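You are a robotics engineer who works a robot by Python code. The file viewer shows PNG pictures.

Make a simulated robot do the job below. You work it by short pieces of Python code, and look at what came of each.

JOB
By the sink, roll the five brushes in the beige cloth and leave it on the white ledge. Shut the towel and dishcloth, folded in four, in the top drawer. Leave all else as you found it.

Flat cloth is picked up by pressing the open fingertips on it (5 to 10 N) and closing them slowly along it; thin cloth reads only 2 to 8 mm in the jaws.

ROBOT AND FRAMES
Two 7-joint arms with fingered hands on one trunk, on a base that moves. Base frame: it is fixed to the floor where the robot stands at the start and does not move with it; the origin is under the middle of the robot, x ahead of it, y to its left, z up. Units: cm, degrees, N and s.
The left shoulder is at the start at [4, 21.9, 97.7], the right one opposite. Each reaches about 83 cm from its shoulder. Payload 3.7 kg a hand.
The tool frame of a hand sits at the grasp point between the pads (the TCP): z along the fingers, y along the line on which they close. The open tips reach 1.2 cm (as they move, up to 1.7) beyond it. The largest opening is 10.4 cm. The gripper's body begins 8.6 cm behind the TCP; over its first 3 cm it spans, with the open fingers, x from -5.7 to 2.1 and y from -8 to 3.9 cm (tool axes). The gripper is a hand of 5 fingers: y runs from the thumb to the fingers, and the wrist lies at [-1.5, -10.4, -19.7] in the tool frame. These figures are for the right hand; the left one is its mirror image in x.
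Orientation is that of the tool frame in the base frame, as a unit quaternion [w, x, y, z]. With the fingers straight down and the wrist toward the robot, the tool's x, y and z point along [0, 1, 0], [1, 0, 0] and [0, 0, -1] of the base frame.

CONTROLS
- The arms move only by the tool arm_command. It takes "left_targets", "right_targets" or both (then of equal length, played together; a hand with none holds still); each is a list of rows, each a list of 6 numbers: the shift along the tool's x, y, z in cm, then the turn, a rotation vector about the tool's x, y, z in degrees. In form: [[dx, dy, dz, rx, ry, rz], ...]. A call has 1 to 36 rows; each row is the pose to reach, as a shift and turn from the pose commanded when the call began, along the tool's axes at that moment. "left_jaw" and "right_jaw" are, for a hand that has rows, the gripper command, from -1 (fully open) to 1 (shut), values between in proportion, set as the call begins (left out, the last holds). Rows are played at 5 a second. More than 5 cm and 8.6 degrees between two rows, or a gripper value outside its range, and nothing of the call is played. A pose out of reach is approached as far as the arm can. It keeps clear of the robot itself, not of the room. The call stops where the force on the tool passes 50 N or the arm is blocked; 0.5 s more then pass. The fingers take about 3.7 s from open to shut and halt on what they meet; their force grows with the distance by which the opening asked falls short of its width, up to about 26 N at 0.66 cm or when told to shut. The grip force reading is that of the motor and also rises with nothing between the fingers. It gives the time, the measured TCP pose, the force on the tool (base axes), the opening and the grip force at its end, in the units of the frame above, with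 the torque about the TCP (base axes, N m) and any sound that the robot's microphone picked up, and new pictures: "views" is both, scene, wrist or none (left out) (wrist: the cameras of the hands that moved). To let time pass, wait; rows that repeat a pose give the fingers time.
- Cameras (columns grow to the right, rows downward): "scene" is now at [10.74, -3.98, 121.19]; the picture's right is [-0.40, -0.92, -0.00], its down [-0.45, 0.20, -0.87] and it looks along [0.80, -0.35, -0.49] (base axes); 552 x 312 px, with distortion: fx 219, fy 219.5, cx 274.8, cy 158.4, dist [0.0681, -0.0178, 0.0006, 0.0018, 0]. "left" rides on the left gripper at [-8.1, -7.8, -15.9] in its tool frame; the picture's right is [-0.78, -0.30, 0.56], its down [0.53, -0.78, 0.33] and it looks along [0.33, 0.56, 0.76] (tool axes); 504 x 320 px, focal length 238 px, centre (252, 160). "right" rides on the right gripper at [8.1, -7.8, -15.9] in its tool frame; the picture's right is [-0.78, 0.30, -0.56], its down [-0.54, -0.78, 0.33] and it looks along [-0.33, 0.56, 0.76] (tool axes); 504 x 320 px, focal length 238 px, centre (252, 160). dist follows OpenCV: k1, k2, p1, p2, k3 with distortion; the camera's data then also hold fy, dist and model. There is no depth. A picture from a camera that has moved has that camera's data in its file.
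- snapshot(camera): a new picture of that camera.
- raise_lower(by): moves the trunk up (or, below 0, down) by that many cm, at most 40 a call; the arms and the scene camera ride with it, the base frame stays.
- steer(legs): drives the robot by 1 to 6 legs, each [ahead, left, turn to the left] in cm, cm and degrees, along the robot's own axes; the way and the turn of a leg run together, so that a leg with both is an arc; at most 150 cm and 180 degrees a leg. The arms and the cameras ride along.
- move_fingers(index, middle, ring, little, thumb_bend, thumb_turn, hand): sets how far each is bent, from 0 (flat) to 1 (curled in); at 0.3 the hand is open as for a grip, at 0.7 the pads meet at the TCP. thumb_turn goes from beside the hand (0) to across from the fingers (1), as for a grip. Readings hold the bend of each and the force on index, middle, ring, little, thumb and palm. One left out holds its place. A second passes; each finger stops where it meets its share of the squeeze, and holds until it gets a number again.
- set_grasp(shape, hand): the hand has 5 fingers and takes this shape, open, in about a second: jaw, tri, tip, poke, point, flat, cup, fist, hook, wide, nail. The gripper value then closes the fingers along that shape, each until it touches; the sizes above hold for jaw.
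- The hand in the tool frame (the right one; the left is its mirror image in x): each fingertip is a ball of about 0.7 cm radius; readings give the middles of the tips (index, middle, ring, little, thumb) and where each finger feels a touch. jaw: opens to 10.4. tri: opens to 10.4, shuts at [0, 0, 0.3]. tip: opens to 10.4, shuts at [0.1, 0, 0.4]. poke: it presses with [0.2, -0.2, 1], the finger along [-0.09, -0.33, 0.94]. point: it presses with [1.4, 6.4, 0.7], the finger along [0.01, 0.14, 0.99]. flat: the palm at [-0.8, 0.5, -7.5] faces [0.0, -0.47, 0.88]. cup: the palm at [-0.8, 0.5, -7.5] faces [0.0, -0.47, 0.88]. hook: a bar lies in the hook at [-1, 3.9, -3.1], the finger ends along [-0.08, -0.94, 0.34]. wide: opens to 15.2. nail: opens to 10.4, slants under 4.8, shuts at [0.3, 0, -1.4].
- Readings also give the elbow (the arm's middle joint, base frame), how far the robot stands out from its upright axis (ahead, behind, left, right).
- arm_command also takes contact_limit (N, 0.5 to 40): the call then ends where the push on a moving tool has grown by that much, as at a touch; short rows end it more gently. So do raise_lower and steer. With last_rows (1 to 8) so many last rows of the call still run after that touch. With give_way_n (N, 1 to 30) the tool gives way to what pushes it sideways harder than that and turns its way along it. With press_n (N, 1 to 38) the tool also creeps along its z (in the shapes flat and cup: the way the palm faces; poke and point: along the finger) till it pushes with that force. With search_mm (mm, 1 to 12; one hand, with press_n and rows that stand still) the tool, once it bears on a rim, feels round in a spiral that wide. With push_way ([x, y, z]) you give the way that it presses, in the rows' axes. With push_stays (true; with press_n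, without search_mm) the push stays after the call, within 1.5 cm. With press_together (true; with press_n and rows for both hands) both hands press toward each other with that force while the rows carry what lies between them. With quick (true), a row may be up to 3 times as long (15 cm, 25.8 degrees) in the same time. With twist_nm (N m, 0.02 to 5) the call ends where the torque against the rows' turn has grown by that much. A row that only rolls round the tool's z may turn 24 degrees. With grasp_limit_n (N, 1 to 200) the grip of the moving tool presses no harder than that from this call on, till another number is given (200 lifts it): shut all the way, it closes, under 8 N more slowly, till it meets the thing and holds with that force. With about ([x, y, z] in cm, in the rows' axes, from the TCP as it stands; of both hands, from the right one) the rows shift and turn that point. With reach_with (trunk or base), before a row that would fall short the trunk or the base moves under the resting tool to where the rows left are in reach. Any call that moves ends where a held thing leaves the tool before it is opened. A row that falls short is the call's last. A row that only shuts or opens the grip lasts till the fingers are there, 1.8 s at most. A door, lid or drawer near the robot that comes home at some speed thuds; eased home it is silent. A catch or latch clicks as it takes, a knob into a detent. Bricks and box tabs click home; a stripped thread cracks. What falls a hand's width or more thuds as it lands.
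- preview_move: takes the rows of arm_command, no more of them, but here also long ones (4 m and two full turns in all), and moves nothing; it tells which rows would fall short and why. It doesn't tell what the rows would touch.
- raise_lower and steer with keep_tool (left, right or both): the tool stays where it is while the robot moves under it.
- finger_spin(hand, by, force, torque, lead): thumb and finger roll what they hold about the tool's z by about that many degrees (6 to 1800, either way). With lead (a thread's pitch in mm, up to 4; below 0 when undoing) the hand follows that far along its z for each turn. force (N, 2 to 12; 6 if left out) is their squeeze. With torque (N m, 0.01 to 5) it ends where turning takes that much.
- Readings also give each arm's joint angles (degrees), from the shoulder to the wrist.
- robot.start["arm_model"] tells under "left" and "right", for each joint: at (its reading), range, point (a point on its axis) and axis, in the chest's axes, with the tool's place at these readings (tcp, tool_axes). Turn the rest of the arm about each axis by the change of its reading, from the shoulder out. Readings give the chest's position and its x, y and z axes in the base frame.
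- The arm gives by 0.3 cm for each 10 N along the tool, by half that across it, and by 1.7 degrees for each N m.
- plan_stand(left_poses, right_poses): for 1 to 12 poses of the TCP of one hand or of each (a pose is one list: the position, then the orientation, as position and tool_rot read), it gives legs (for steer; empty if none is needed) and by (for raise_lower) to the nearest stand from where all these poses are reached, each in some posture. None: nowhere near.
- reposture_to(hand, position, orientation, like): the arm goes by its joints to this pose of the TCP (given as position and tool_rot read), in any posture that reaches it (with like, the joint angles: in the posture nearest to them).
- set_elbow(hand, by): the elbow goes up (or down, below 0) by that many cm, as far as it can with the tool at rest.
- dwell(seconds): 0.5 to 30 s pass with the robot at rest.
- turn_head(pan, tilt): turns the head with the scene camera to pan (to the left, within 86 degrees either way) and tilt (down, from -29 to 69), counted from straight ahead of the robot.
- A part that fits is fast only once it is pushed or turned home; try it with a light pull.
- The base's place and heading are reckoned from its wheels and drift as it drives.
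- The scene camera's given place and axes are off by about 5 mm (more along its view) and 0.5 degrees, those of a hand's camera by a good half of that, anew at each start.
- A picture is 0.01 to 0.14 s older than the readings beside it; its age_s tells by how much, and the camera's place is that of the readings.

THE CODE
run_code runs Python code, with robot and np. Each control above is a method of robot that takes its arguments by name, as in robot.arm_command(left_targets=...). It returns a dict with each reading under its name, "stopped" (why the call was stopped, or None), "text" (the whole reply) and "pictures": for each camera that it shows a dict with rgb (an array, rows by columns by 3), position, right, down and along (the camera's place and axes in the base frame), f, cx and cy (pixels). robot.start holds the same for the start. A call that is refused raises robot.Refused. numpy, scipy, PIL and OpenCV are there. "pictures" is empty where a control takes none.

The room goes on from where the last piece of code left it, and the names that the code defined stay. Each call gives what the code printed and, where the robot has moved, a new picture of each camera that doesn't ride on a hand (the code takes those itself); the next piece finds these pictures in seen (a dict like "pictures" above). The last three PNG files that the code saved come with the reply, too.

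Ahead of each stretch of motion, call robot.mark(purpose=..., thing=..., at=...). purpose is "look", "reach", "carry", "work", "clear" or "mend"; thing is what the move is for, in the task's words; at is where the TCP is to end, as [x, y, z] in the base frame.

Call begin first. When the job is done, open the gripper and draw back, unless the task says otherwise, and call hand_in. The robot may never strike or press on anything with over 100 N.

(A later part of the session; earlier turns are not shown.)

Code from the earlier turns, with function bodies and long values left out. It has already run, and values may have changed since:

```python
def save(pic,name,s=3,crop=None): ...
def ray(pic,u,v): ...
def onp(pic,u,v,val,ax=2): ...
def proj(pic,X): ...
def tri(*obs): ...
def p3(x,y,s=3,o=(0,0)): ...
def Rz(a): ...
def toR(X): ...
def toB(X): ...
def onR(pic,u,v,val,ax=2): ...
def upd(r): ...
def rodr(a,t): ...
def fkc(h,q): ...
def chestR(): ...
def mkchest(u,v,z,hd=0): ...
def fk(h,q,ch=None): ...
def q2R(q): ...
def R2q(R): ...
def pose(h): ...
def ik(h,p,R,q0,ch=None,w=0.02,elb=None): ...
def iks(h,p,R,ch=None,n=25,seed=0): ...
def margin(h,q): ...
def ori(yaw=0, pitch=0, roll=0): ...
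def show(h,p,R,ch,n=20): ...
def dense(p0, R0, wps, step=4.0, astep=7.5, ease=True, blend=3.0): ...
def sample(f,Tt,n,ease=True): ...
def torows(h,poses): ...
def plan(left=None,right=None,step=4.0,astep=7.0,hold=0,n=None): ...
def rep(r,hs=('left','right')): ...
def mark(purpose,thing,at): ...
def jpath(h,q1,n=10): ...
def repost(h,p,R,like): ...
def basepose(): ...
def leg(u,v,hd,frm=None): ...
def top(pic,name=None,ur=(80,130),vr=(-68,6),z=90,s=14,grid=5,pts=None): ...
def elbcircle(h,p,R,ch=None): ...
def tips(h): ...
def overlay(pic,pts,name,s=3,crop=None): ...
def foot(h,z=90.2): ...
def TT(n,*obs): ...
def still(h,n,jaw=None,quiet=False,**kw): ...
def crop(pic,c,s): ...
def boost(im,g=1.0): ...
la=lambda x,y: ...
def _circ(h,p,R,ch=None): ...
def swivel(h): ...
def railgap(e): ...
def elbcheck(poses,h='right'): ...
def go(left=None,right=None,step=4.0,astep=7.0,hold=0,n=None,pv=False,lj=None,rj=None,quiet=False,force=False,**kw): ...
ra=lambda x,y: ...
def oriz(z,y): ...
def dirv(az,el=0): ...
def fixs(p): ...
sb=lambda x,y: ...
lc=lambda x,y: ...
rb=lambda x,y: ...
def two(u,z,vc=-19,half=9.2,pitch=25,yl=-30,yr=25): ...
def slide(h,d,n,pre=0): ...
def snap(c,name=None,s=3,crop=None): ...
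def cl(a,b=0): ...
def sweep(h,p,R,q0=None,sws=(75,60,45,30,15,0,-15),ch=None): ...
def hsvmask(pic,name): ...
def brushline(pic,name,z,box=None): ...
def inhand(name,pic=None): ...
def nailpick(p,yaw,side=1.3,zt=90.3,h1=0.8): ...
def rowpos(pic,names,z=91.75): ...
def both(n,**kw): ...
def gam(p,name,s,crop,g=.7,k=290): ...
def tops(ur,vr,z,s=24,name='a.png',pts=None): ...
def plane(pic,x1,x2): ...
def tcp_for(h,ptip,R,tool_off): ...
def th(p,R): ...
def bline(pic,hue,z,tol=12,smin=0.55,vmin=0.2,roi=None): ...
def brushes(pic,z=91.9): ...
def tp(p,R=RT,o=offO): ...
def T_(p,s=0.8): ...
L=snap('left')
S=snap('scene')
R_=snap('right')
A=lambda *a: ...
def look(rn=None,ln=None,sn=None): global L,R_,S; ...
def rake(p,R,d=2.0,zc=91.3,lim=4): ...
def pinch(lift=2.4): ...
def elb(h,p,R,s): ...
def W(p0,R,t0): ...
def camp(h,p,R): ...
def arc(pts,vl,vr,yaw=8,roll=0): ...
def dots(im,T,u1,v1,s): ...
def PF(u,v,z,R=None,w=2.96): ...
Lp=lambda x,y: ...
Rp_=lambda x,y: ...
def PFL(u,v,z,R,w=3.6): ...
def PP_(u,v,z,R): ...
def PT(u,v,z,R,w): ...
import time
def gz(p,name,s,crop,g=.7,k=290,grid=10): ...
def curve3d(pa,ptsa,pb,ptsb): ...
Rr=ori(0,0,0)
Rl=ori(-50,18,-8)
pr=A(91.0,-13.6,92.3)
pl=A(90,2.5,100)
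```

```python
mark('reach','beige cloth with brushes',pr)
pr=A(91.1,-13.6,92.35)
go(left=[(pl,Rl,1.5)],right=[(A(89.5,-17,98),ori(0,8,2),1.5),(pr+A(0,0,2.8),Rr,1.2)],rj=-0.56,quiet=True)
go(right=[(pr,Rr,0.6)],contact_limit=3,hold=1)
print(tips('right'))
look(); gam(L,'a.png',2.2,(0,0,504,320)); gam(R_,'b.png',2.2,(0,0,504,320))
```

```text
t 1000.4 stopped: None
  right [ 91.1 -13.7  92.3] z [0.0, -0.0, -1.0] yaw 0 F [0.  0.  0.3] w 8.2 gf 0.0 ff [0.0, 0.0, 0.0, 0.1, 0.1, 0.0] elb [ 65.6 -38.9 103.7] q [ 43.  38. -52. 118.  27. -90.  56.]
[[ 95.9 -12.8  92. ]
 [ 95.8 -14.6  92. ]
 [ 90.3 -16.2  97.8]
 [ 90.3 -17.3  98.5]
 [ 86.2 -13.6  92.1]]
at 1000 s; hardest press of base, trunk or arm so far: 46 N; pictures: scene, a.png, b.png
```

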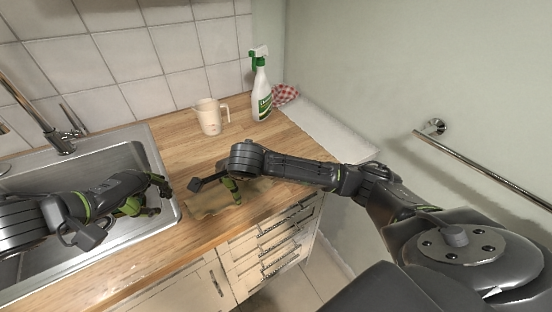

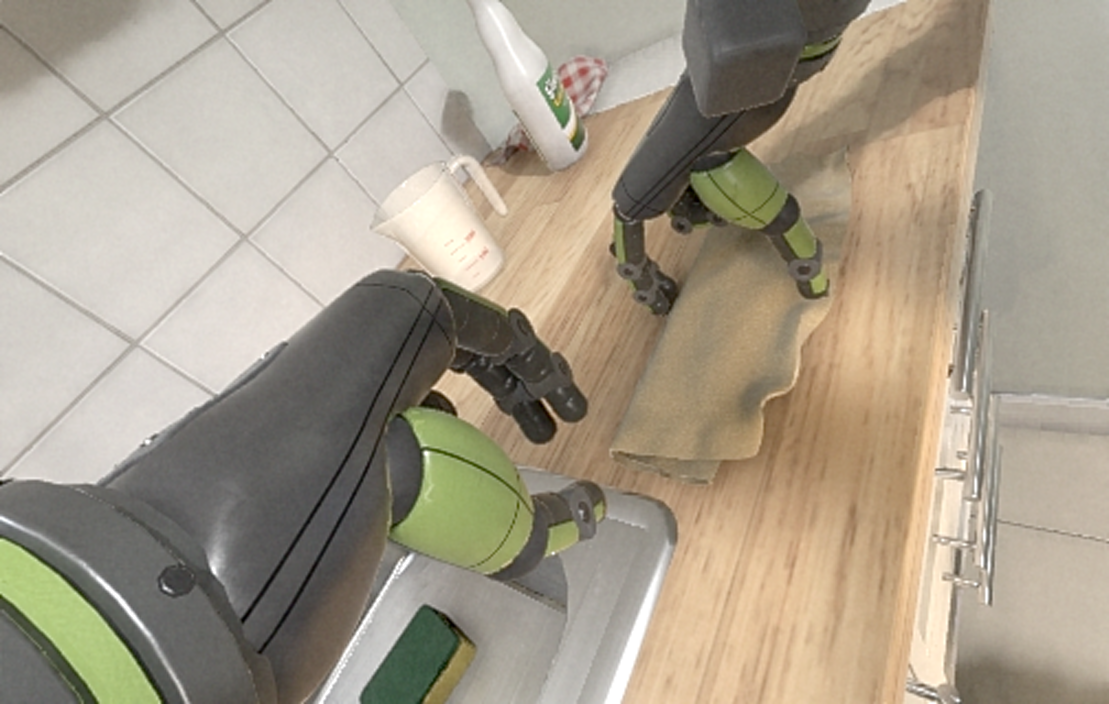

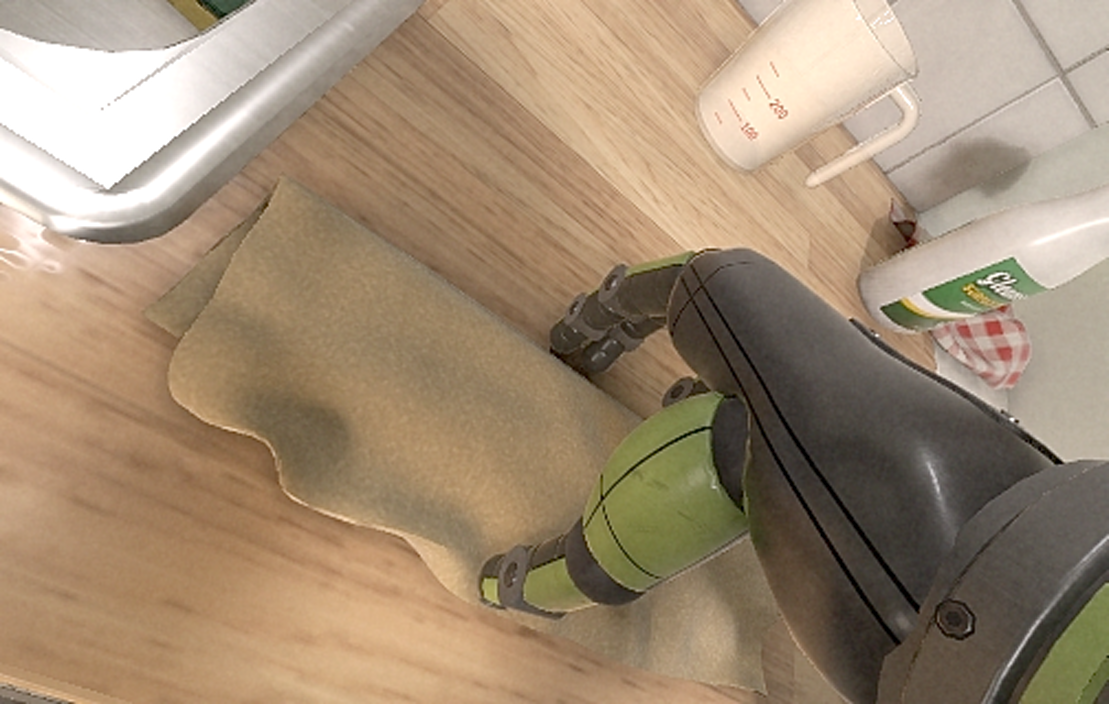

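```python
mark('work','beige cloth with brushes',A(92.6,-13.6,92.4))
go(right=[(A(92.1,-13.6,92.35),Rr,0.2)],rj=-0.05,grasp_limit_n=4,hold=2)
print(tips('right'))
look(); gz(L,'a.png',5,(250,50,450,240))
go(right=[(A(92.7,-13.6,92.4),Rr,0.15)],rj=0.22,hold=2)
print(tips('right'))
look(); gz(L,'b.png',5,(250,50,450,240)); gam(R_,'c.png',2.2,(0,0,504,320))
```

```text
t 1003.3 stopped: None
  right [ 92.1 -13.6  92.4] z [0.0, 0.0, -1.0] yaw 0 F [-0.1  0.1  0.6] w 5.4 gf 1.1 ff [0.0, 0.1, 0.0, 0.0, 0.0, 0.0] elb [ 65.9 -38.6 103.8] q [ 43.  37. -52. 115.  28. -88.  55.]
[[ 95.5 -12.7  92. ]
 [ 95.3 -14.4  91.9]
 [ 91.5 -16.1  98.4]
 [ 91.3 -17.3  99. ]
 [ 88.3 -13.6  92.1]]
t 1005.6 stopped: None
  right [ 92.7 -13.5  92.5] z [-0.01, -0.0, -1.0] yaw 0 F [-0.7  0.2  3.4] w 5.32 gf 3.5 ff [0.1, 0.2, 0.0, 0.1, 0.3, 0.0] elb [ 66.3 -38.2 103.9] q [ 44.  36. -52. 114.  28. -89.  54.]
[[ 95.9 -12.6  92.1]
 [ 95.9 -14.3  92. ]
 [ 92.2 -15.9  98.7]
 [ 92.1 -17.1  99.2]
 [ 89.  -13.7  92.3]]
at 1006 s; hardest press of base, trunk or arm so far: 46 N; pictures: scene, a.png, b.png, c.png
```

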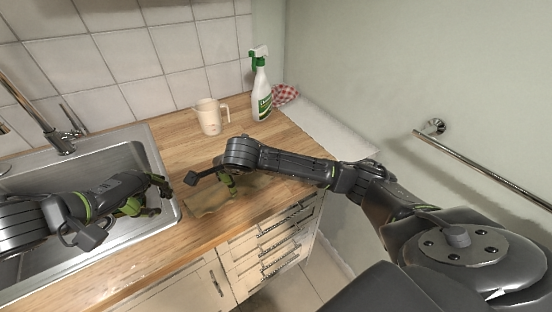

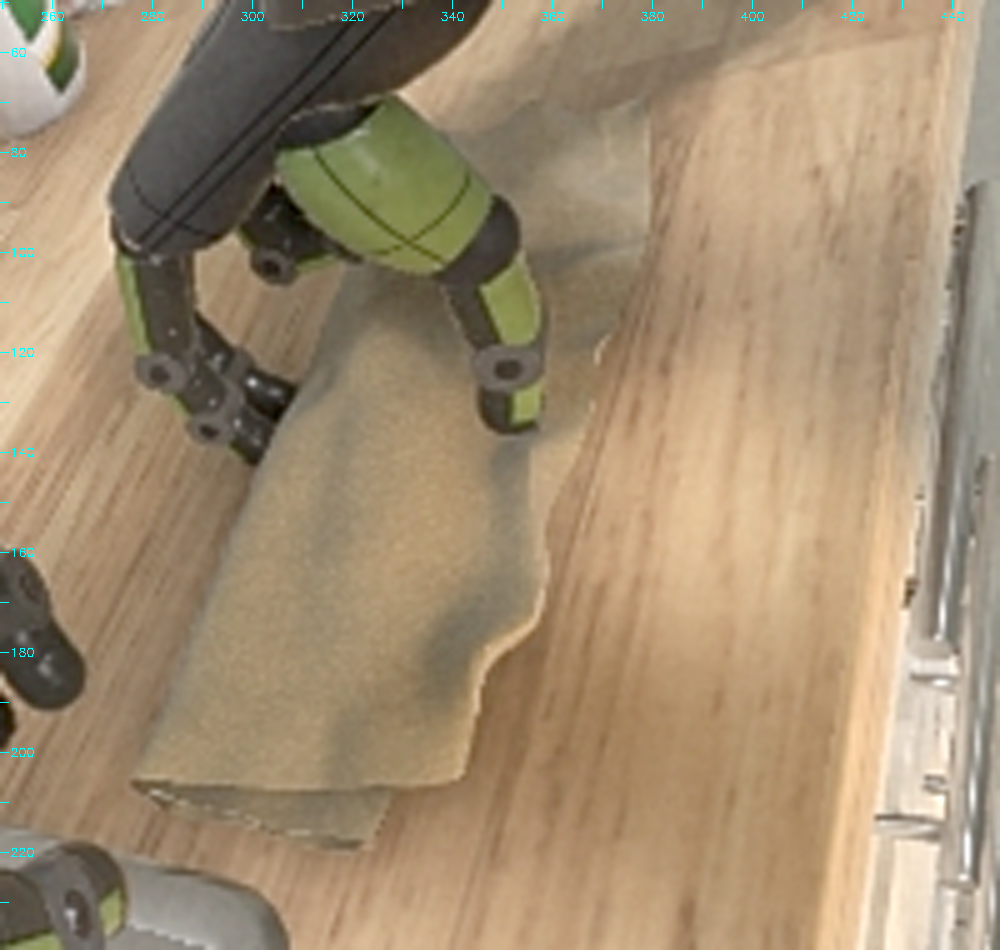

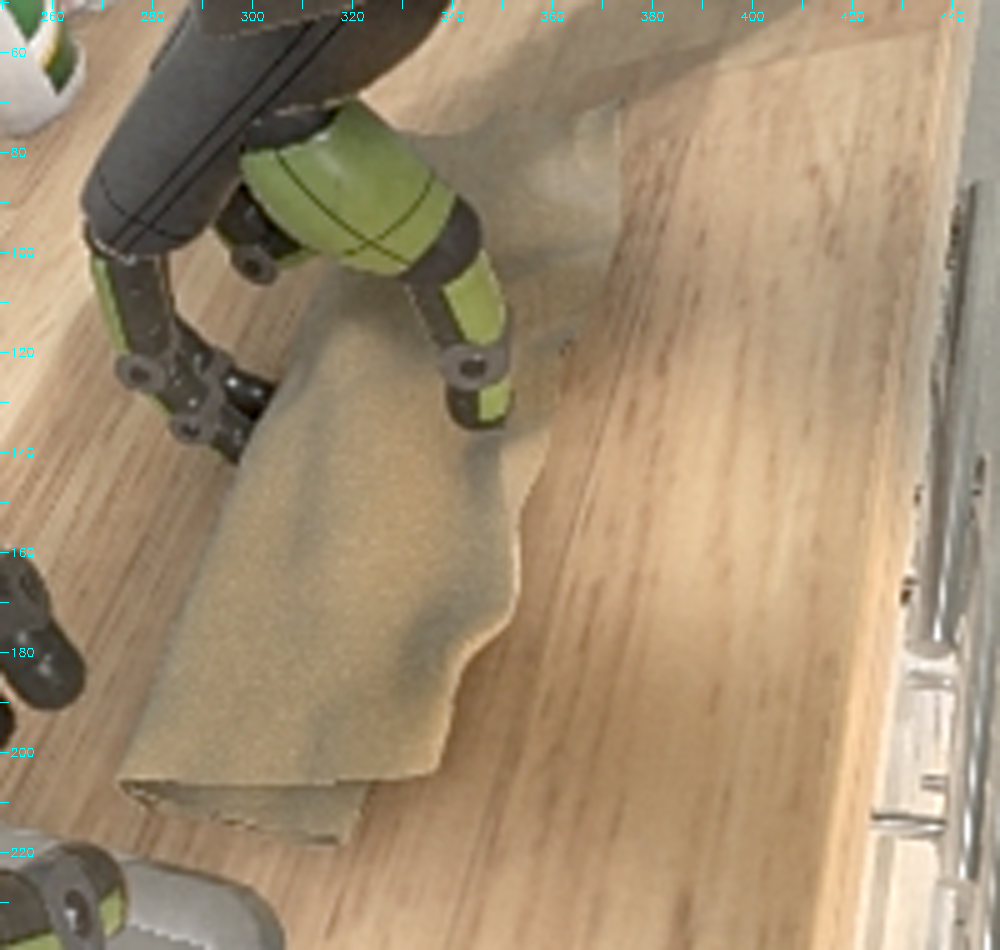

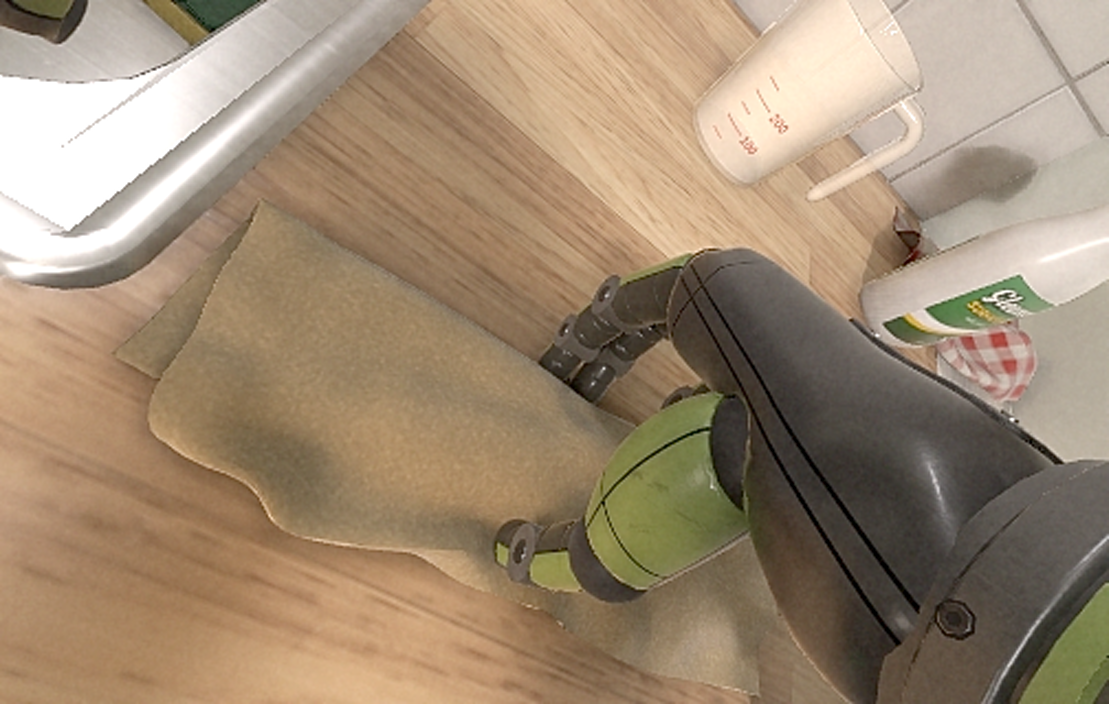

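```python
R1=ori(0,-7,0); R2=ori(0,-15,0)
go(right=[(PF(96.0,-13.6,92.0,R1,5.1),R1,0.2),(PF(96.1,-13.6,92.0,R2,4.4),R2,0.2)],rj=0.3,grasp_limit_n=5,astep=1.8,hold=2)
print(tips('right'))
look(); gz(L,'b.png',5,(250,50,450,240)); gam(R_,'c.png',2.2,(0,0,504,320))
```

```text
t 1008.5 stopped: None
  right [ 93.4 -13.4  93. ] z [-0.26, 0.0, -0.97] yaw 0 F [-0.1 -0.2 -0.2] w 2.94 gf 1.1 ff [0.0, 0.0, 0.0, 0.0, 0.0, 0.0] elb [ 69.6 -35.7 105.4] q [ 51.  31. -50. 101.  42. -96.  47.]
[[ 95.1 -12.5  92.2]
 [ 95.2 -14.2  92.2]
 [ 94.3 -15.9  98.9]
 [ 94.3 -17.1  99.5]
 [ 91.2 -13.4  93.4]]
at 1009 s; hardest press of base, trunk or arm so far: 46 N; pictures: scene, b.png, c.png
```

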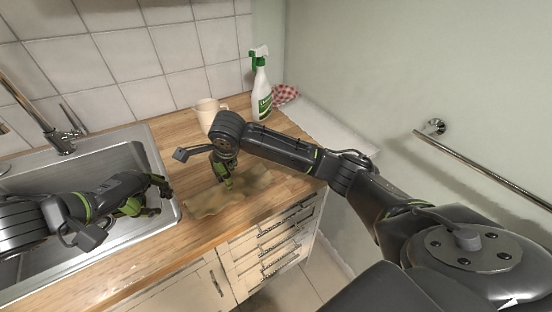

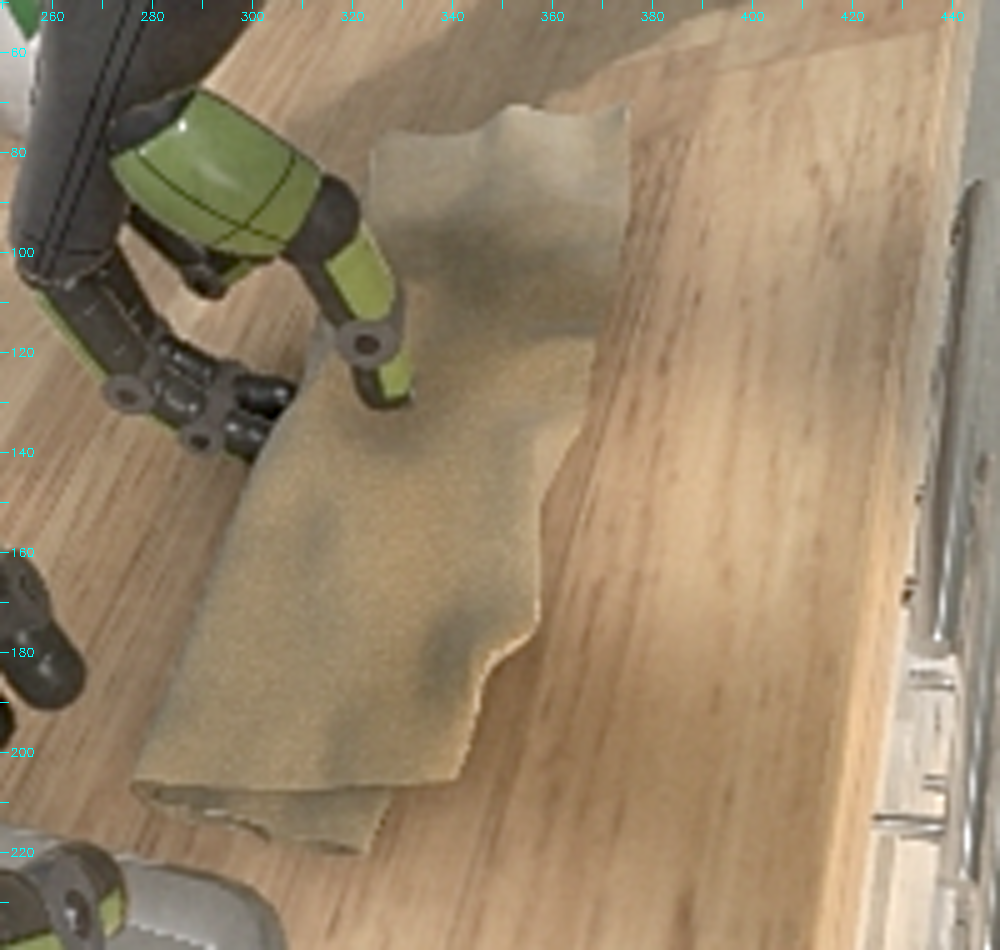

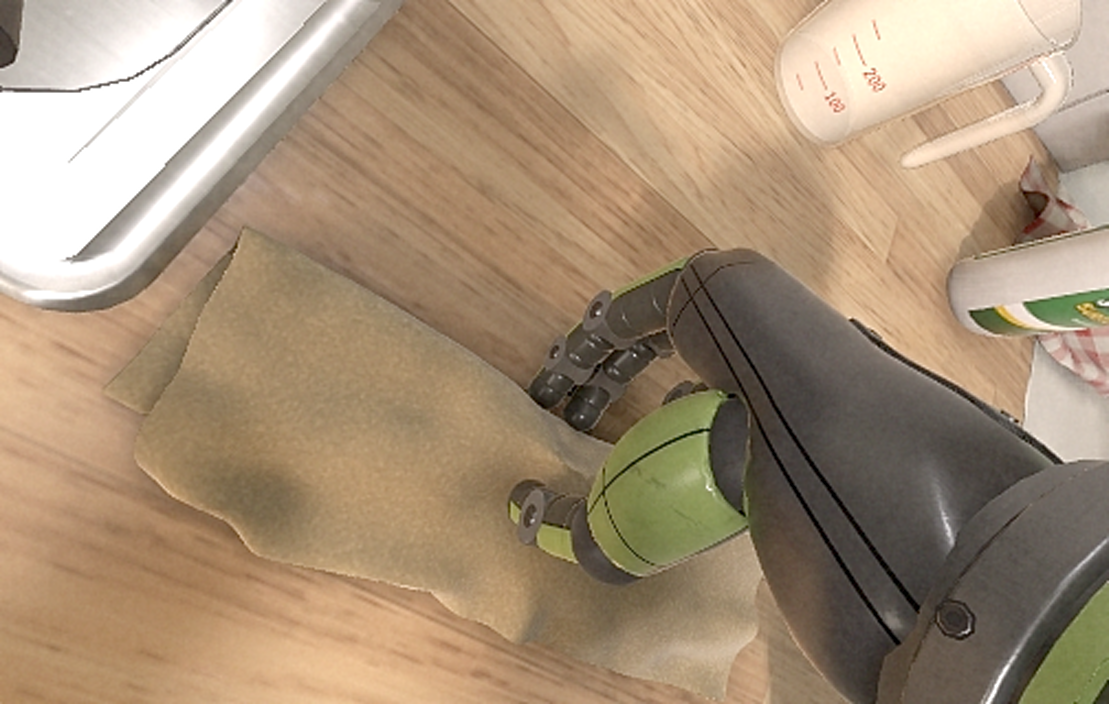

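```python
print(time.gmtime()[3:5])
tops((82,102),(-30,1),92,s=19,name='a.png')
Rf=ori(0,27,0)
def PFlat(u,v,z,R): return A(u,v,z)-R@A(-1.0,10.5,-1.9)
for u in (91,99):
    P=PFlat(u,-13.6,93.6,Rf); print(P,'wrist',P+Rf@A(-1.5,-10.4,-19.7),'cam',camp('right',P,Rf),'palm',P+Rf@A(-.8,.5,-7.5))
go(right=[(A(92,-13.6,98),ori(0,-5,0)),(PFlat(91,-13.6,98,Rf),Rf),(PFlat(91,-13.6,93.6,Rf),Rf),(PFlat(99,-13.6,93.6,Rf),Rf)],pv=True)
```

```text
(20, 23)
[ 82.5 -12.6  87.1] wrist [ 64.3 -14.1 100. ] cam [68.3 -4.5 97.8] palm [ 79.5 -13.4  94. ]
[ 90.5 -12.6  87.1] wrist [ 72.3 -14.1 100. ] cam [76.3 -4.5 97.8] palm [ 87.5 -13.4  94. ]
swivel, rail gap now, with drift: (55, np.float64(11.9), np.float64(10.1))
11 rows: every row is in reach
at 1013 s; hardest press of base, trunk or arm so far: 46 N; pictures: scene, a.png
```

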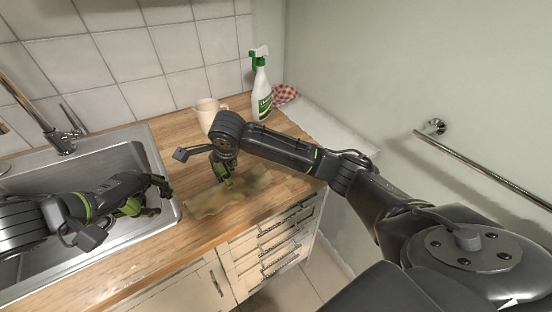

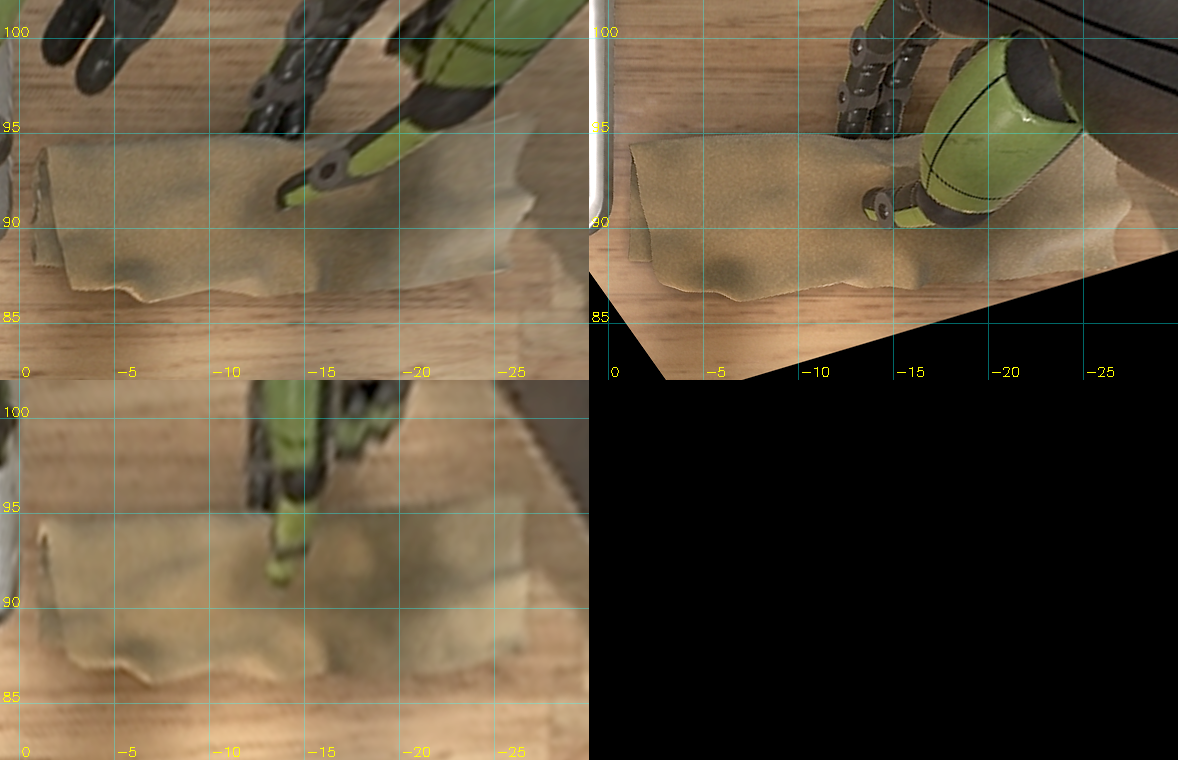

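```python
mark('reach','beige cloth with brushes',PFlat(91.5,-13.6,95,Rf))
go(right=[(A(93,-13.6,95),ori(0,-10,0),1.0),(A(89,-13.2,97),ori(0,8,0),1.5)],rj=0.0,quiet=True)
r=upd(robot.set_grasp(shape='flat',hand='right')); print(tips('right'))
go(right=[(PFlat(91.5,-13.6,95.6,Rf),Rf,1.5)],astep=5,hold=1)
print(tips('right'))
look(); gam(L,'a.png',2.2,(0,0,504,320)); gam(R_,'b.png',2.2,(0,0,504,320))
```

```text
[[ 97.8 -12.1 100.3]
 [ 98.9 -14.3  99.8]
 [ 97.7 -16.3  99.8]
 [ 95.4 -18.8 100.9]
 [ 93.7  -8.6 102.3]]
t 1018.1 stopped: None
  right [ 82.9 -12.6  89.1] z [0.45, -0.0, -0.89] yaw 0 F [-0.1  0.6  1. ] w 0.0 gf 0.1 ff [0.1, 0.0, 0.0, 0.0, 0.0, 0.0] elb [ 55.9 -42.  100.3] q [ 20.  46. -67. 135. -26. -80.  78.]
[[ 90.4 -11.5  95.6]
 [ 91.5 -13.7  95.6]
 [ 90.5 -15.8  95.7]
 [ 87.8 -18.2  95.7]
 [ 85.9  -8.6  95.8]]
at 1018 s; hardest press of base, trunk or arm so far: 46 N; pictures: scene, a.png, b.png
```

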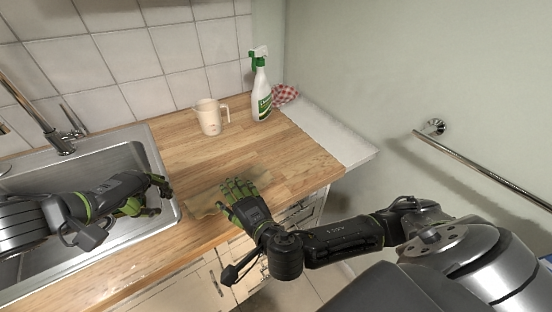

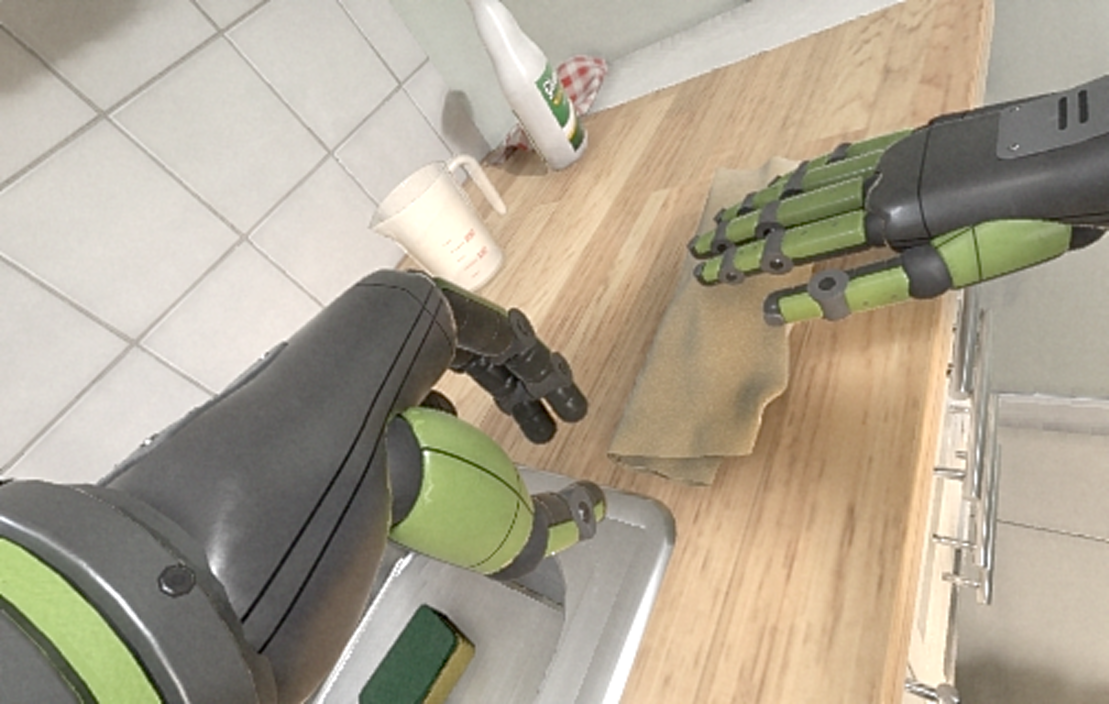

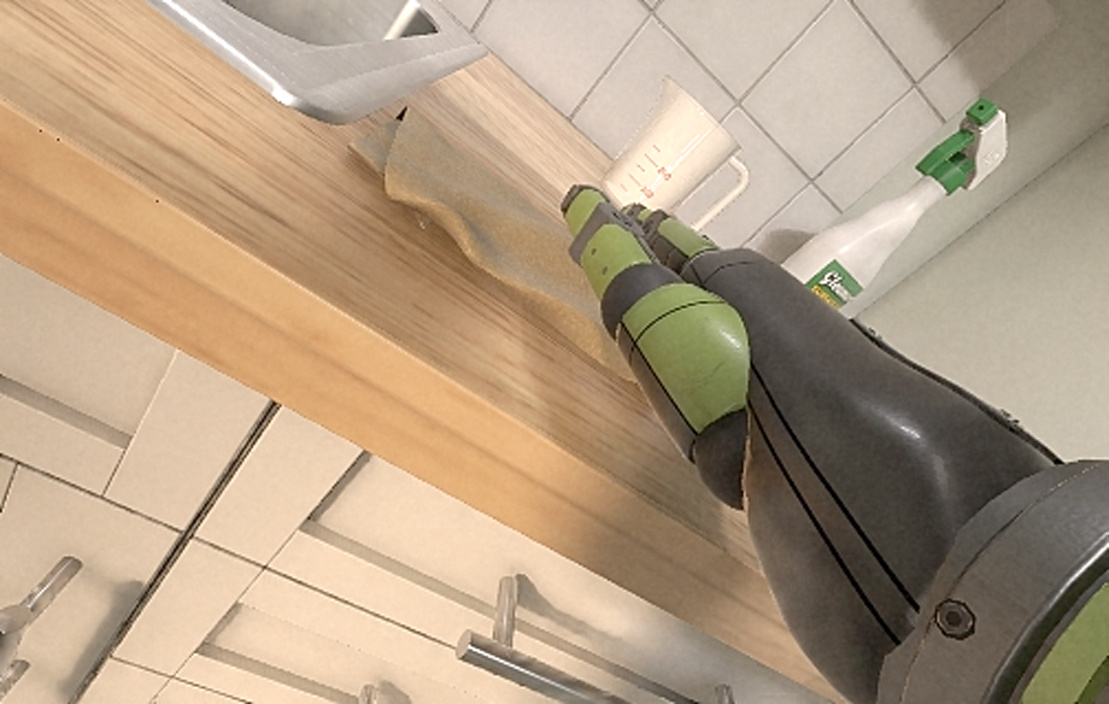

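```python
mark('work','beige cloth with brushes',PFlat(96.5,-13.6,93.3,Rf))
go(right=[(PFlat(92.4,-13.6,94.4,Rf),Rf,0.6),(PFlat(92.4,-13.6,92.8,Rf),Rf,0.25)],contact_limit=2.5)
print(tips('right'))
look(); gz(L,'a.png',5,(250,50,450,240))
p,R=pose('right')
go(right=[(p+A(4,0,0),Rf,0.5)],press_n=4,hold=1)
print(tips('right'))
look(); gz(L,'b.png',5,(250,50,450,240)); gz(S,'c.png',8,(160,130,300,230))
```

```text
t 1020.6 stopped: None
  right [ 84.  -12.7  86.4] z [0.46, -0.0, -0.89] yaw 0 F [-0.5  0.5  1.9] w 0.0 gf 0.1 ff [0.0, 0.0, 0.1, 0.0, 0.0, 0.1] elb [ 55.5 -41.8  99.9] q [ 19.  45. -68. 129. -28. -75.  80.]
[[ 91.4 -11.4  92.9]
 [ 92.6 -13.7  92.9]
 [ 91.5 -15.8  93. ]
 [ 88.9 -18.2  93.1]
 [ 86.9  -8.6  93.1]]
t 1023.2 stopped: None
  right [ 88.  -12.6  86.2] z [0.46, -0.0, -0.89] yaw 0 F [-1.5  0.6  4.8] w 0.0 gf 0.1 ff [0.0, 0.0, 0.0, 0.0, 0.0, 0.1] elb [ 57.3 -40.7  99.7] q [ 23.  43. -65. 123. -24. -71.  78.]
[[ 95.5 -11.5  92.9]
 [ 96.6 -13.7  92.8]
 [ 95.6 -15.9  92.8]
 [ 92.9 -18.3  93. ]
 [ 90.9  -8.6  93. ]]
at 1023 s; hardest press of base, trunk or arm so far: 46 N; pictures: scene, a.png, b.png, c.png
```

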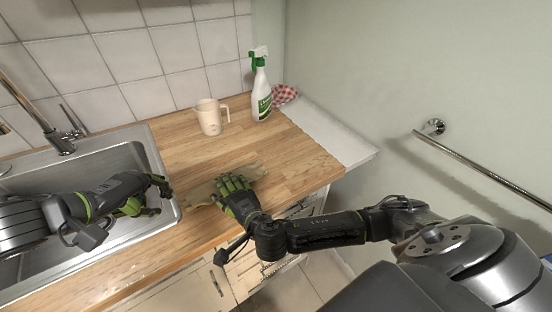

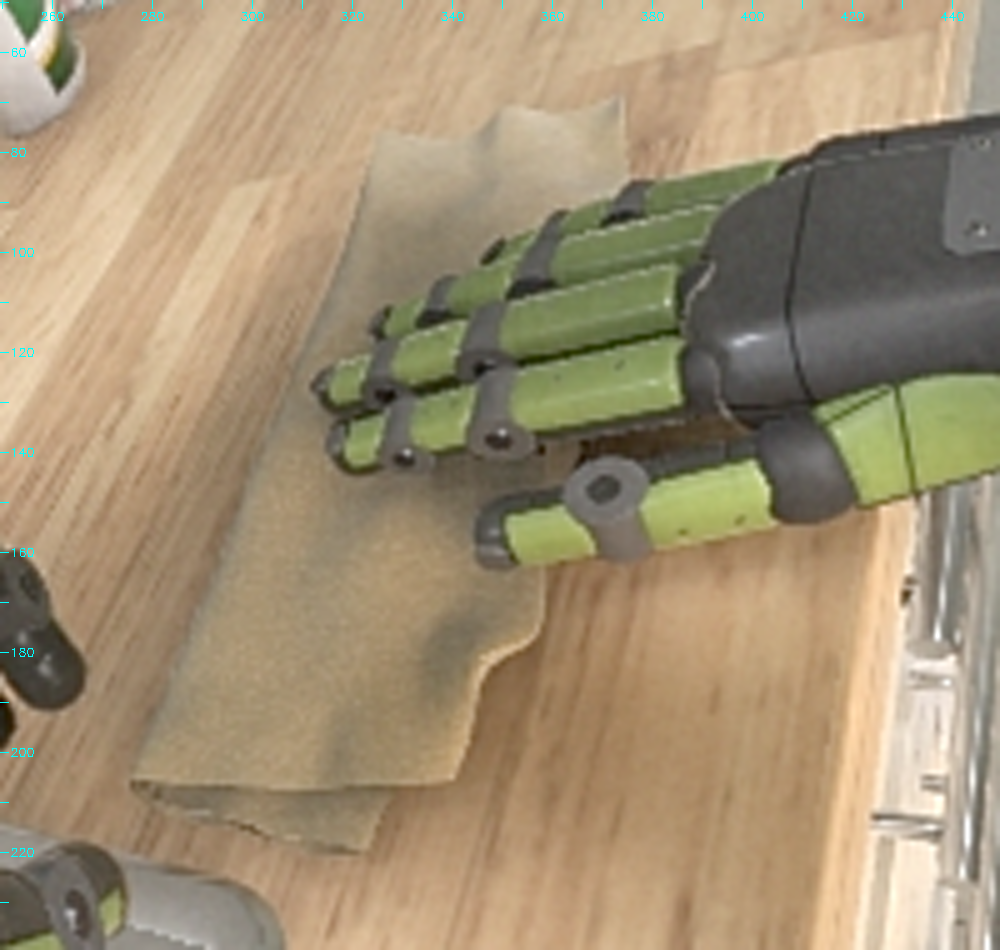

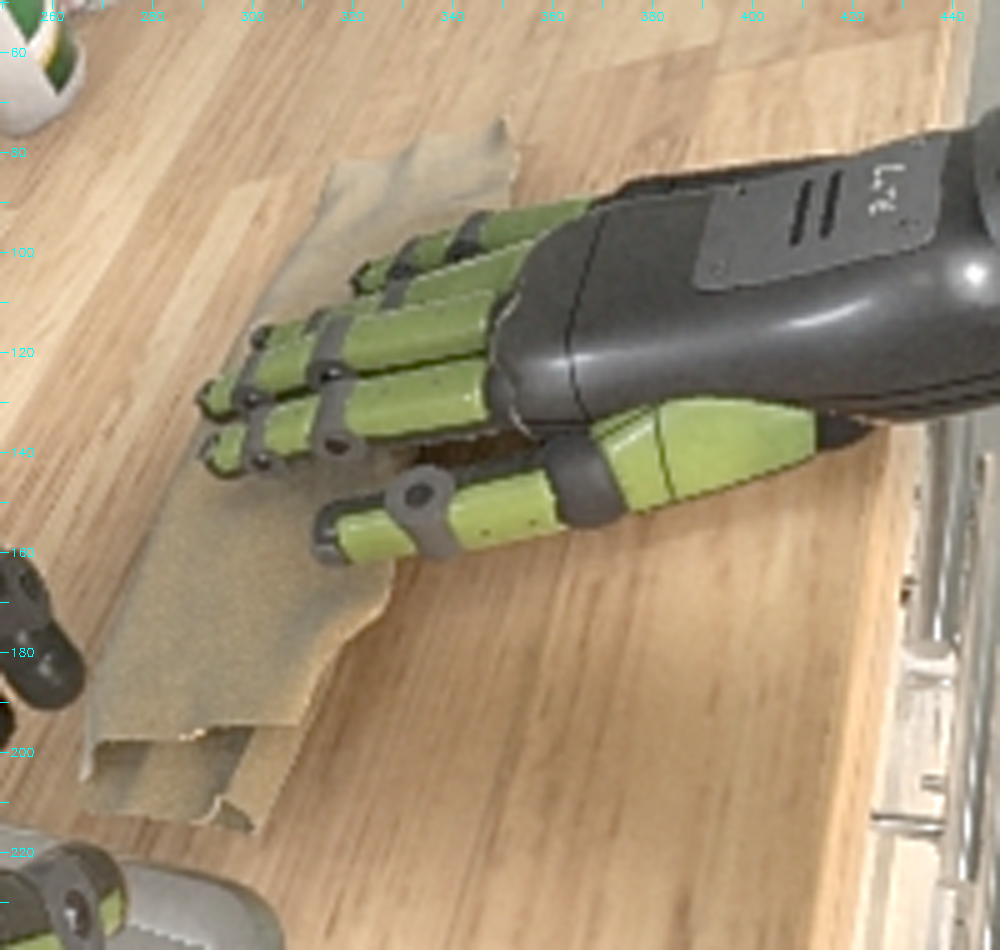

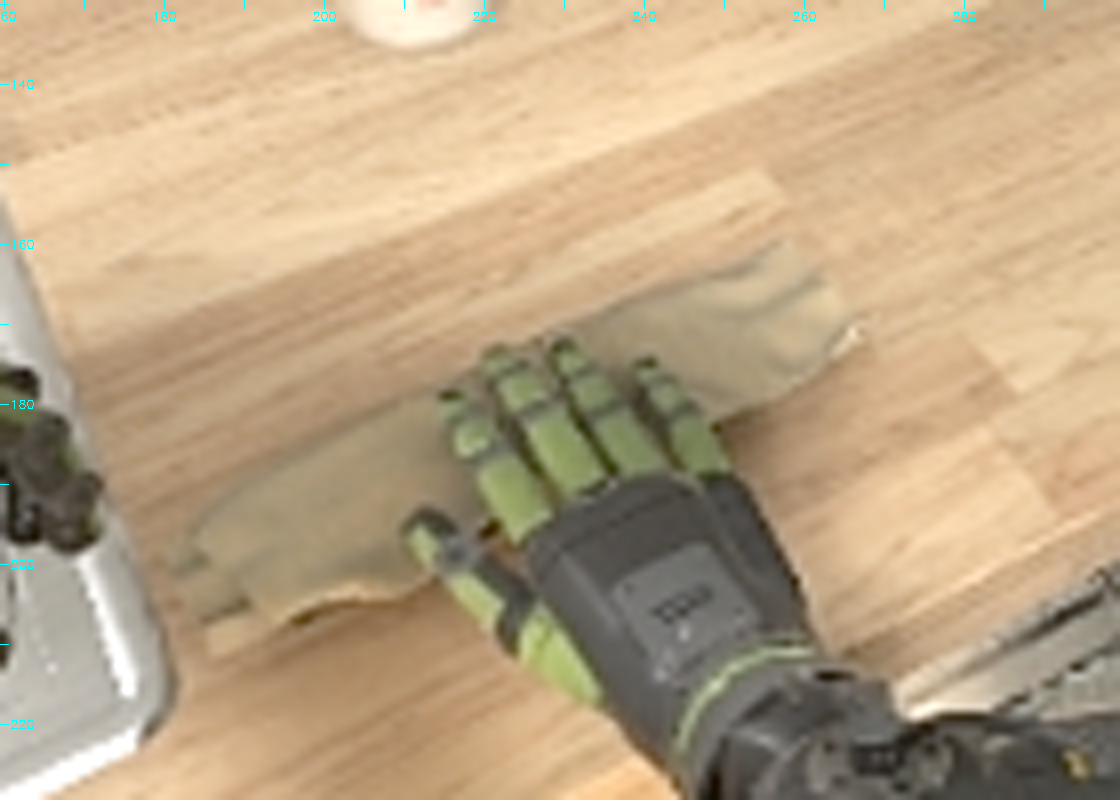

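```python
p,R=pose('right')
go(right=[(p+A(4,0,0),Rf,0.5)],press_n=3.6,hold=1)
print(tips('right'))
look(); gz(L,'b.png',5,(220,50,420,240)); gz(S,'c.png',8,(160,130,300,230)); gam(R_,'a.png',2.2,(0,0,504,320))
```

```text
t 1025.7 stopped: None
  right [ 92.  -12.6  86.2] z [0.45, 0.0, -0.89] yaw 0 F [-0.4  1.2  2.8] w 0.0 gf 0.1 ff [0.0, 0.0, 0.1, 0.0, 0.0, 0.1] elb [ 59.3 -39.7  99.8] q [ 27.  40. -63. 116. -19. -67.  76.]
[[ 99.5 -11.5  92.7]
 [100.6 -13.7  92.6]
 [ 99.5 -16.   92.7]
 [ 97.  -18.2  92.8]
 [ 94.9  -8.6  92.9]]
at 1026 s; hardest press of base, trunk or arm so far: 46 N; pictures: scene, b.png, c.png, a.png
```

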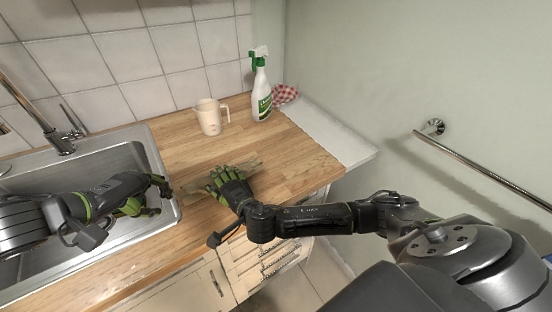

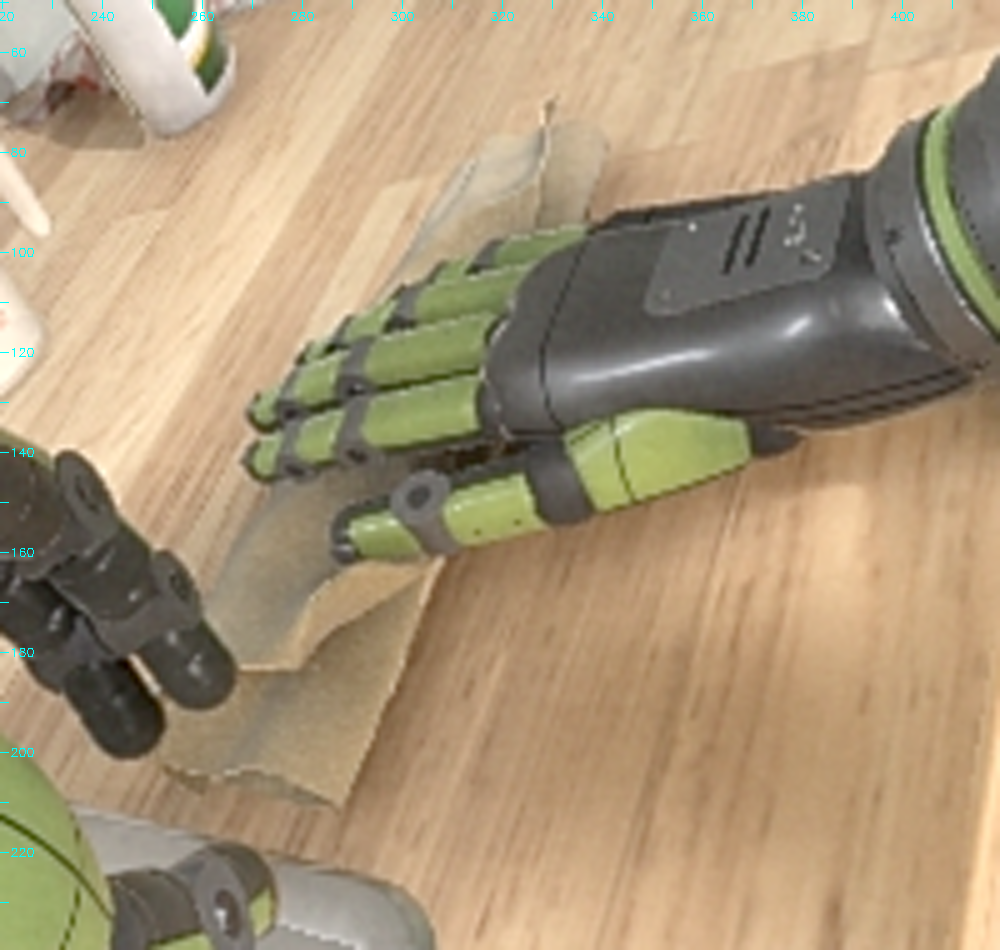

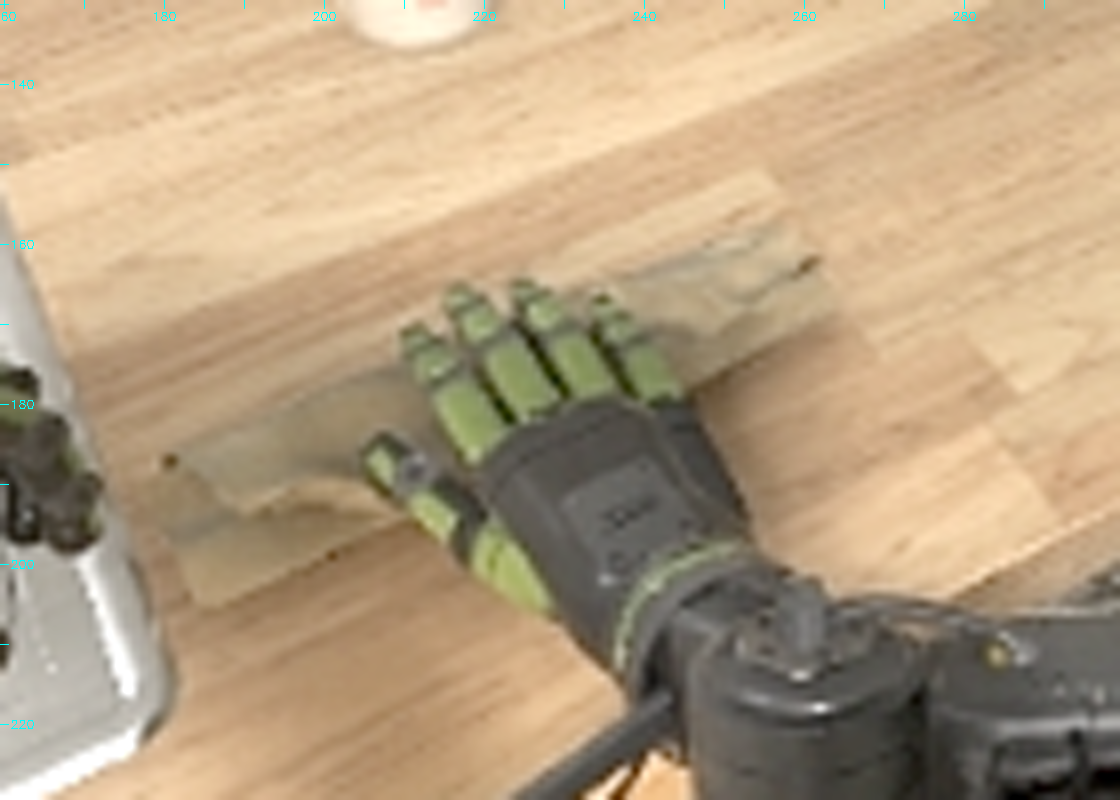

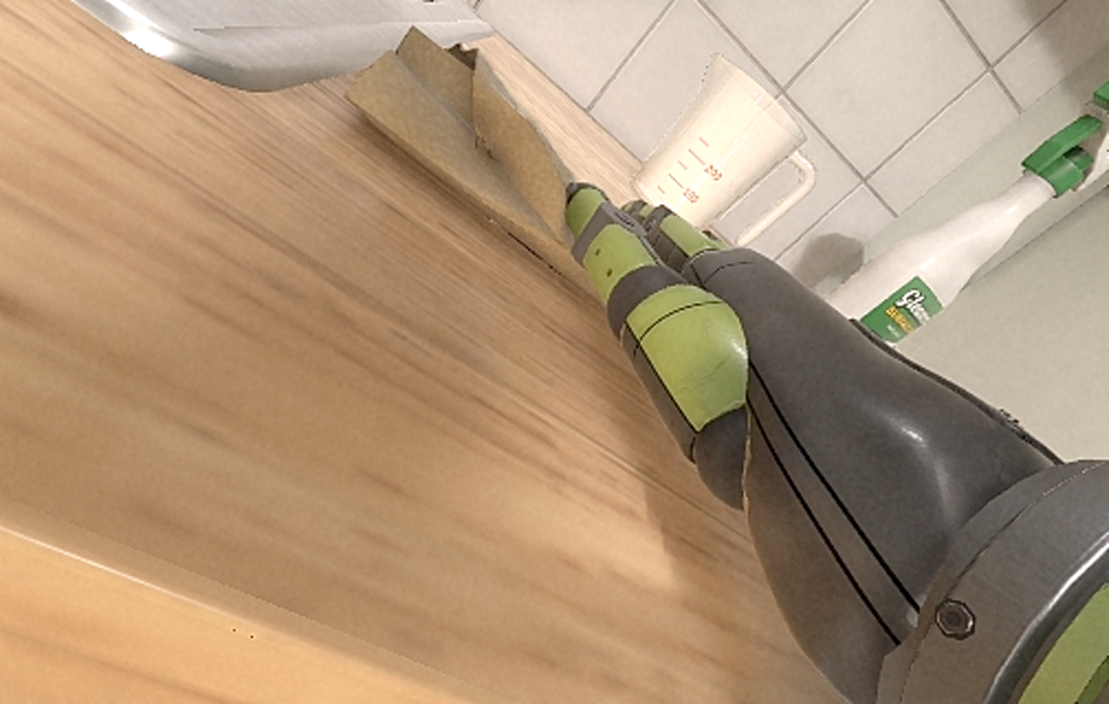

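```python
gz(R_,'a.png',8,(150,0,290,135),g=.8,k=280); tops((86,106),(-30,1),92,s=19,name='b.png')
```

```text
at 1026 s; hardest press of base, trunk or arm so far: 46 N; pictures: a.png, b.png
```

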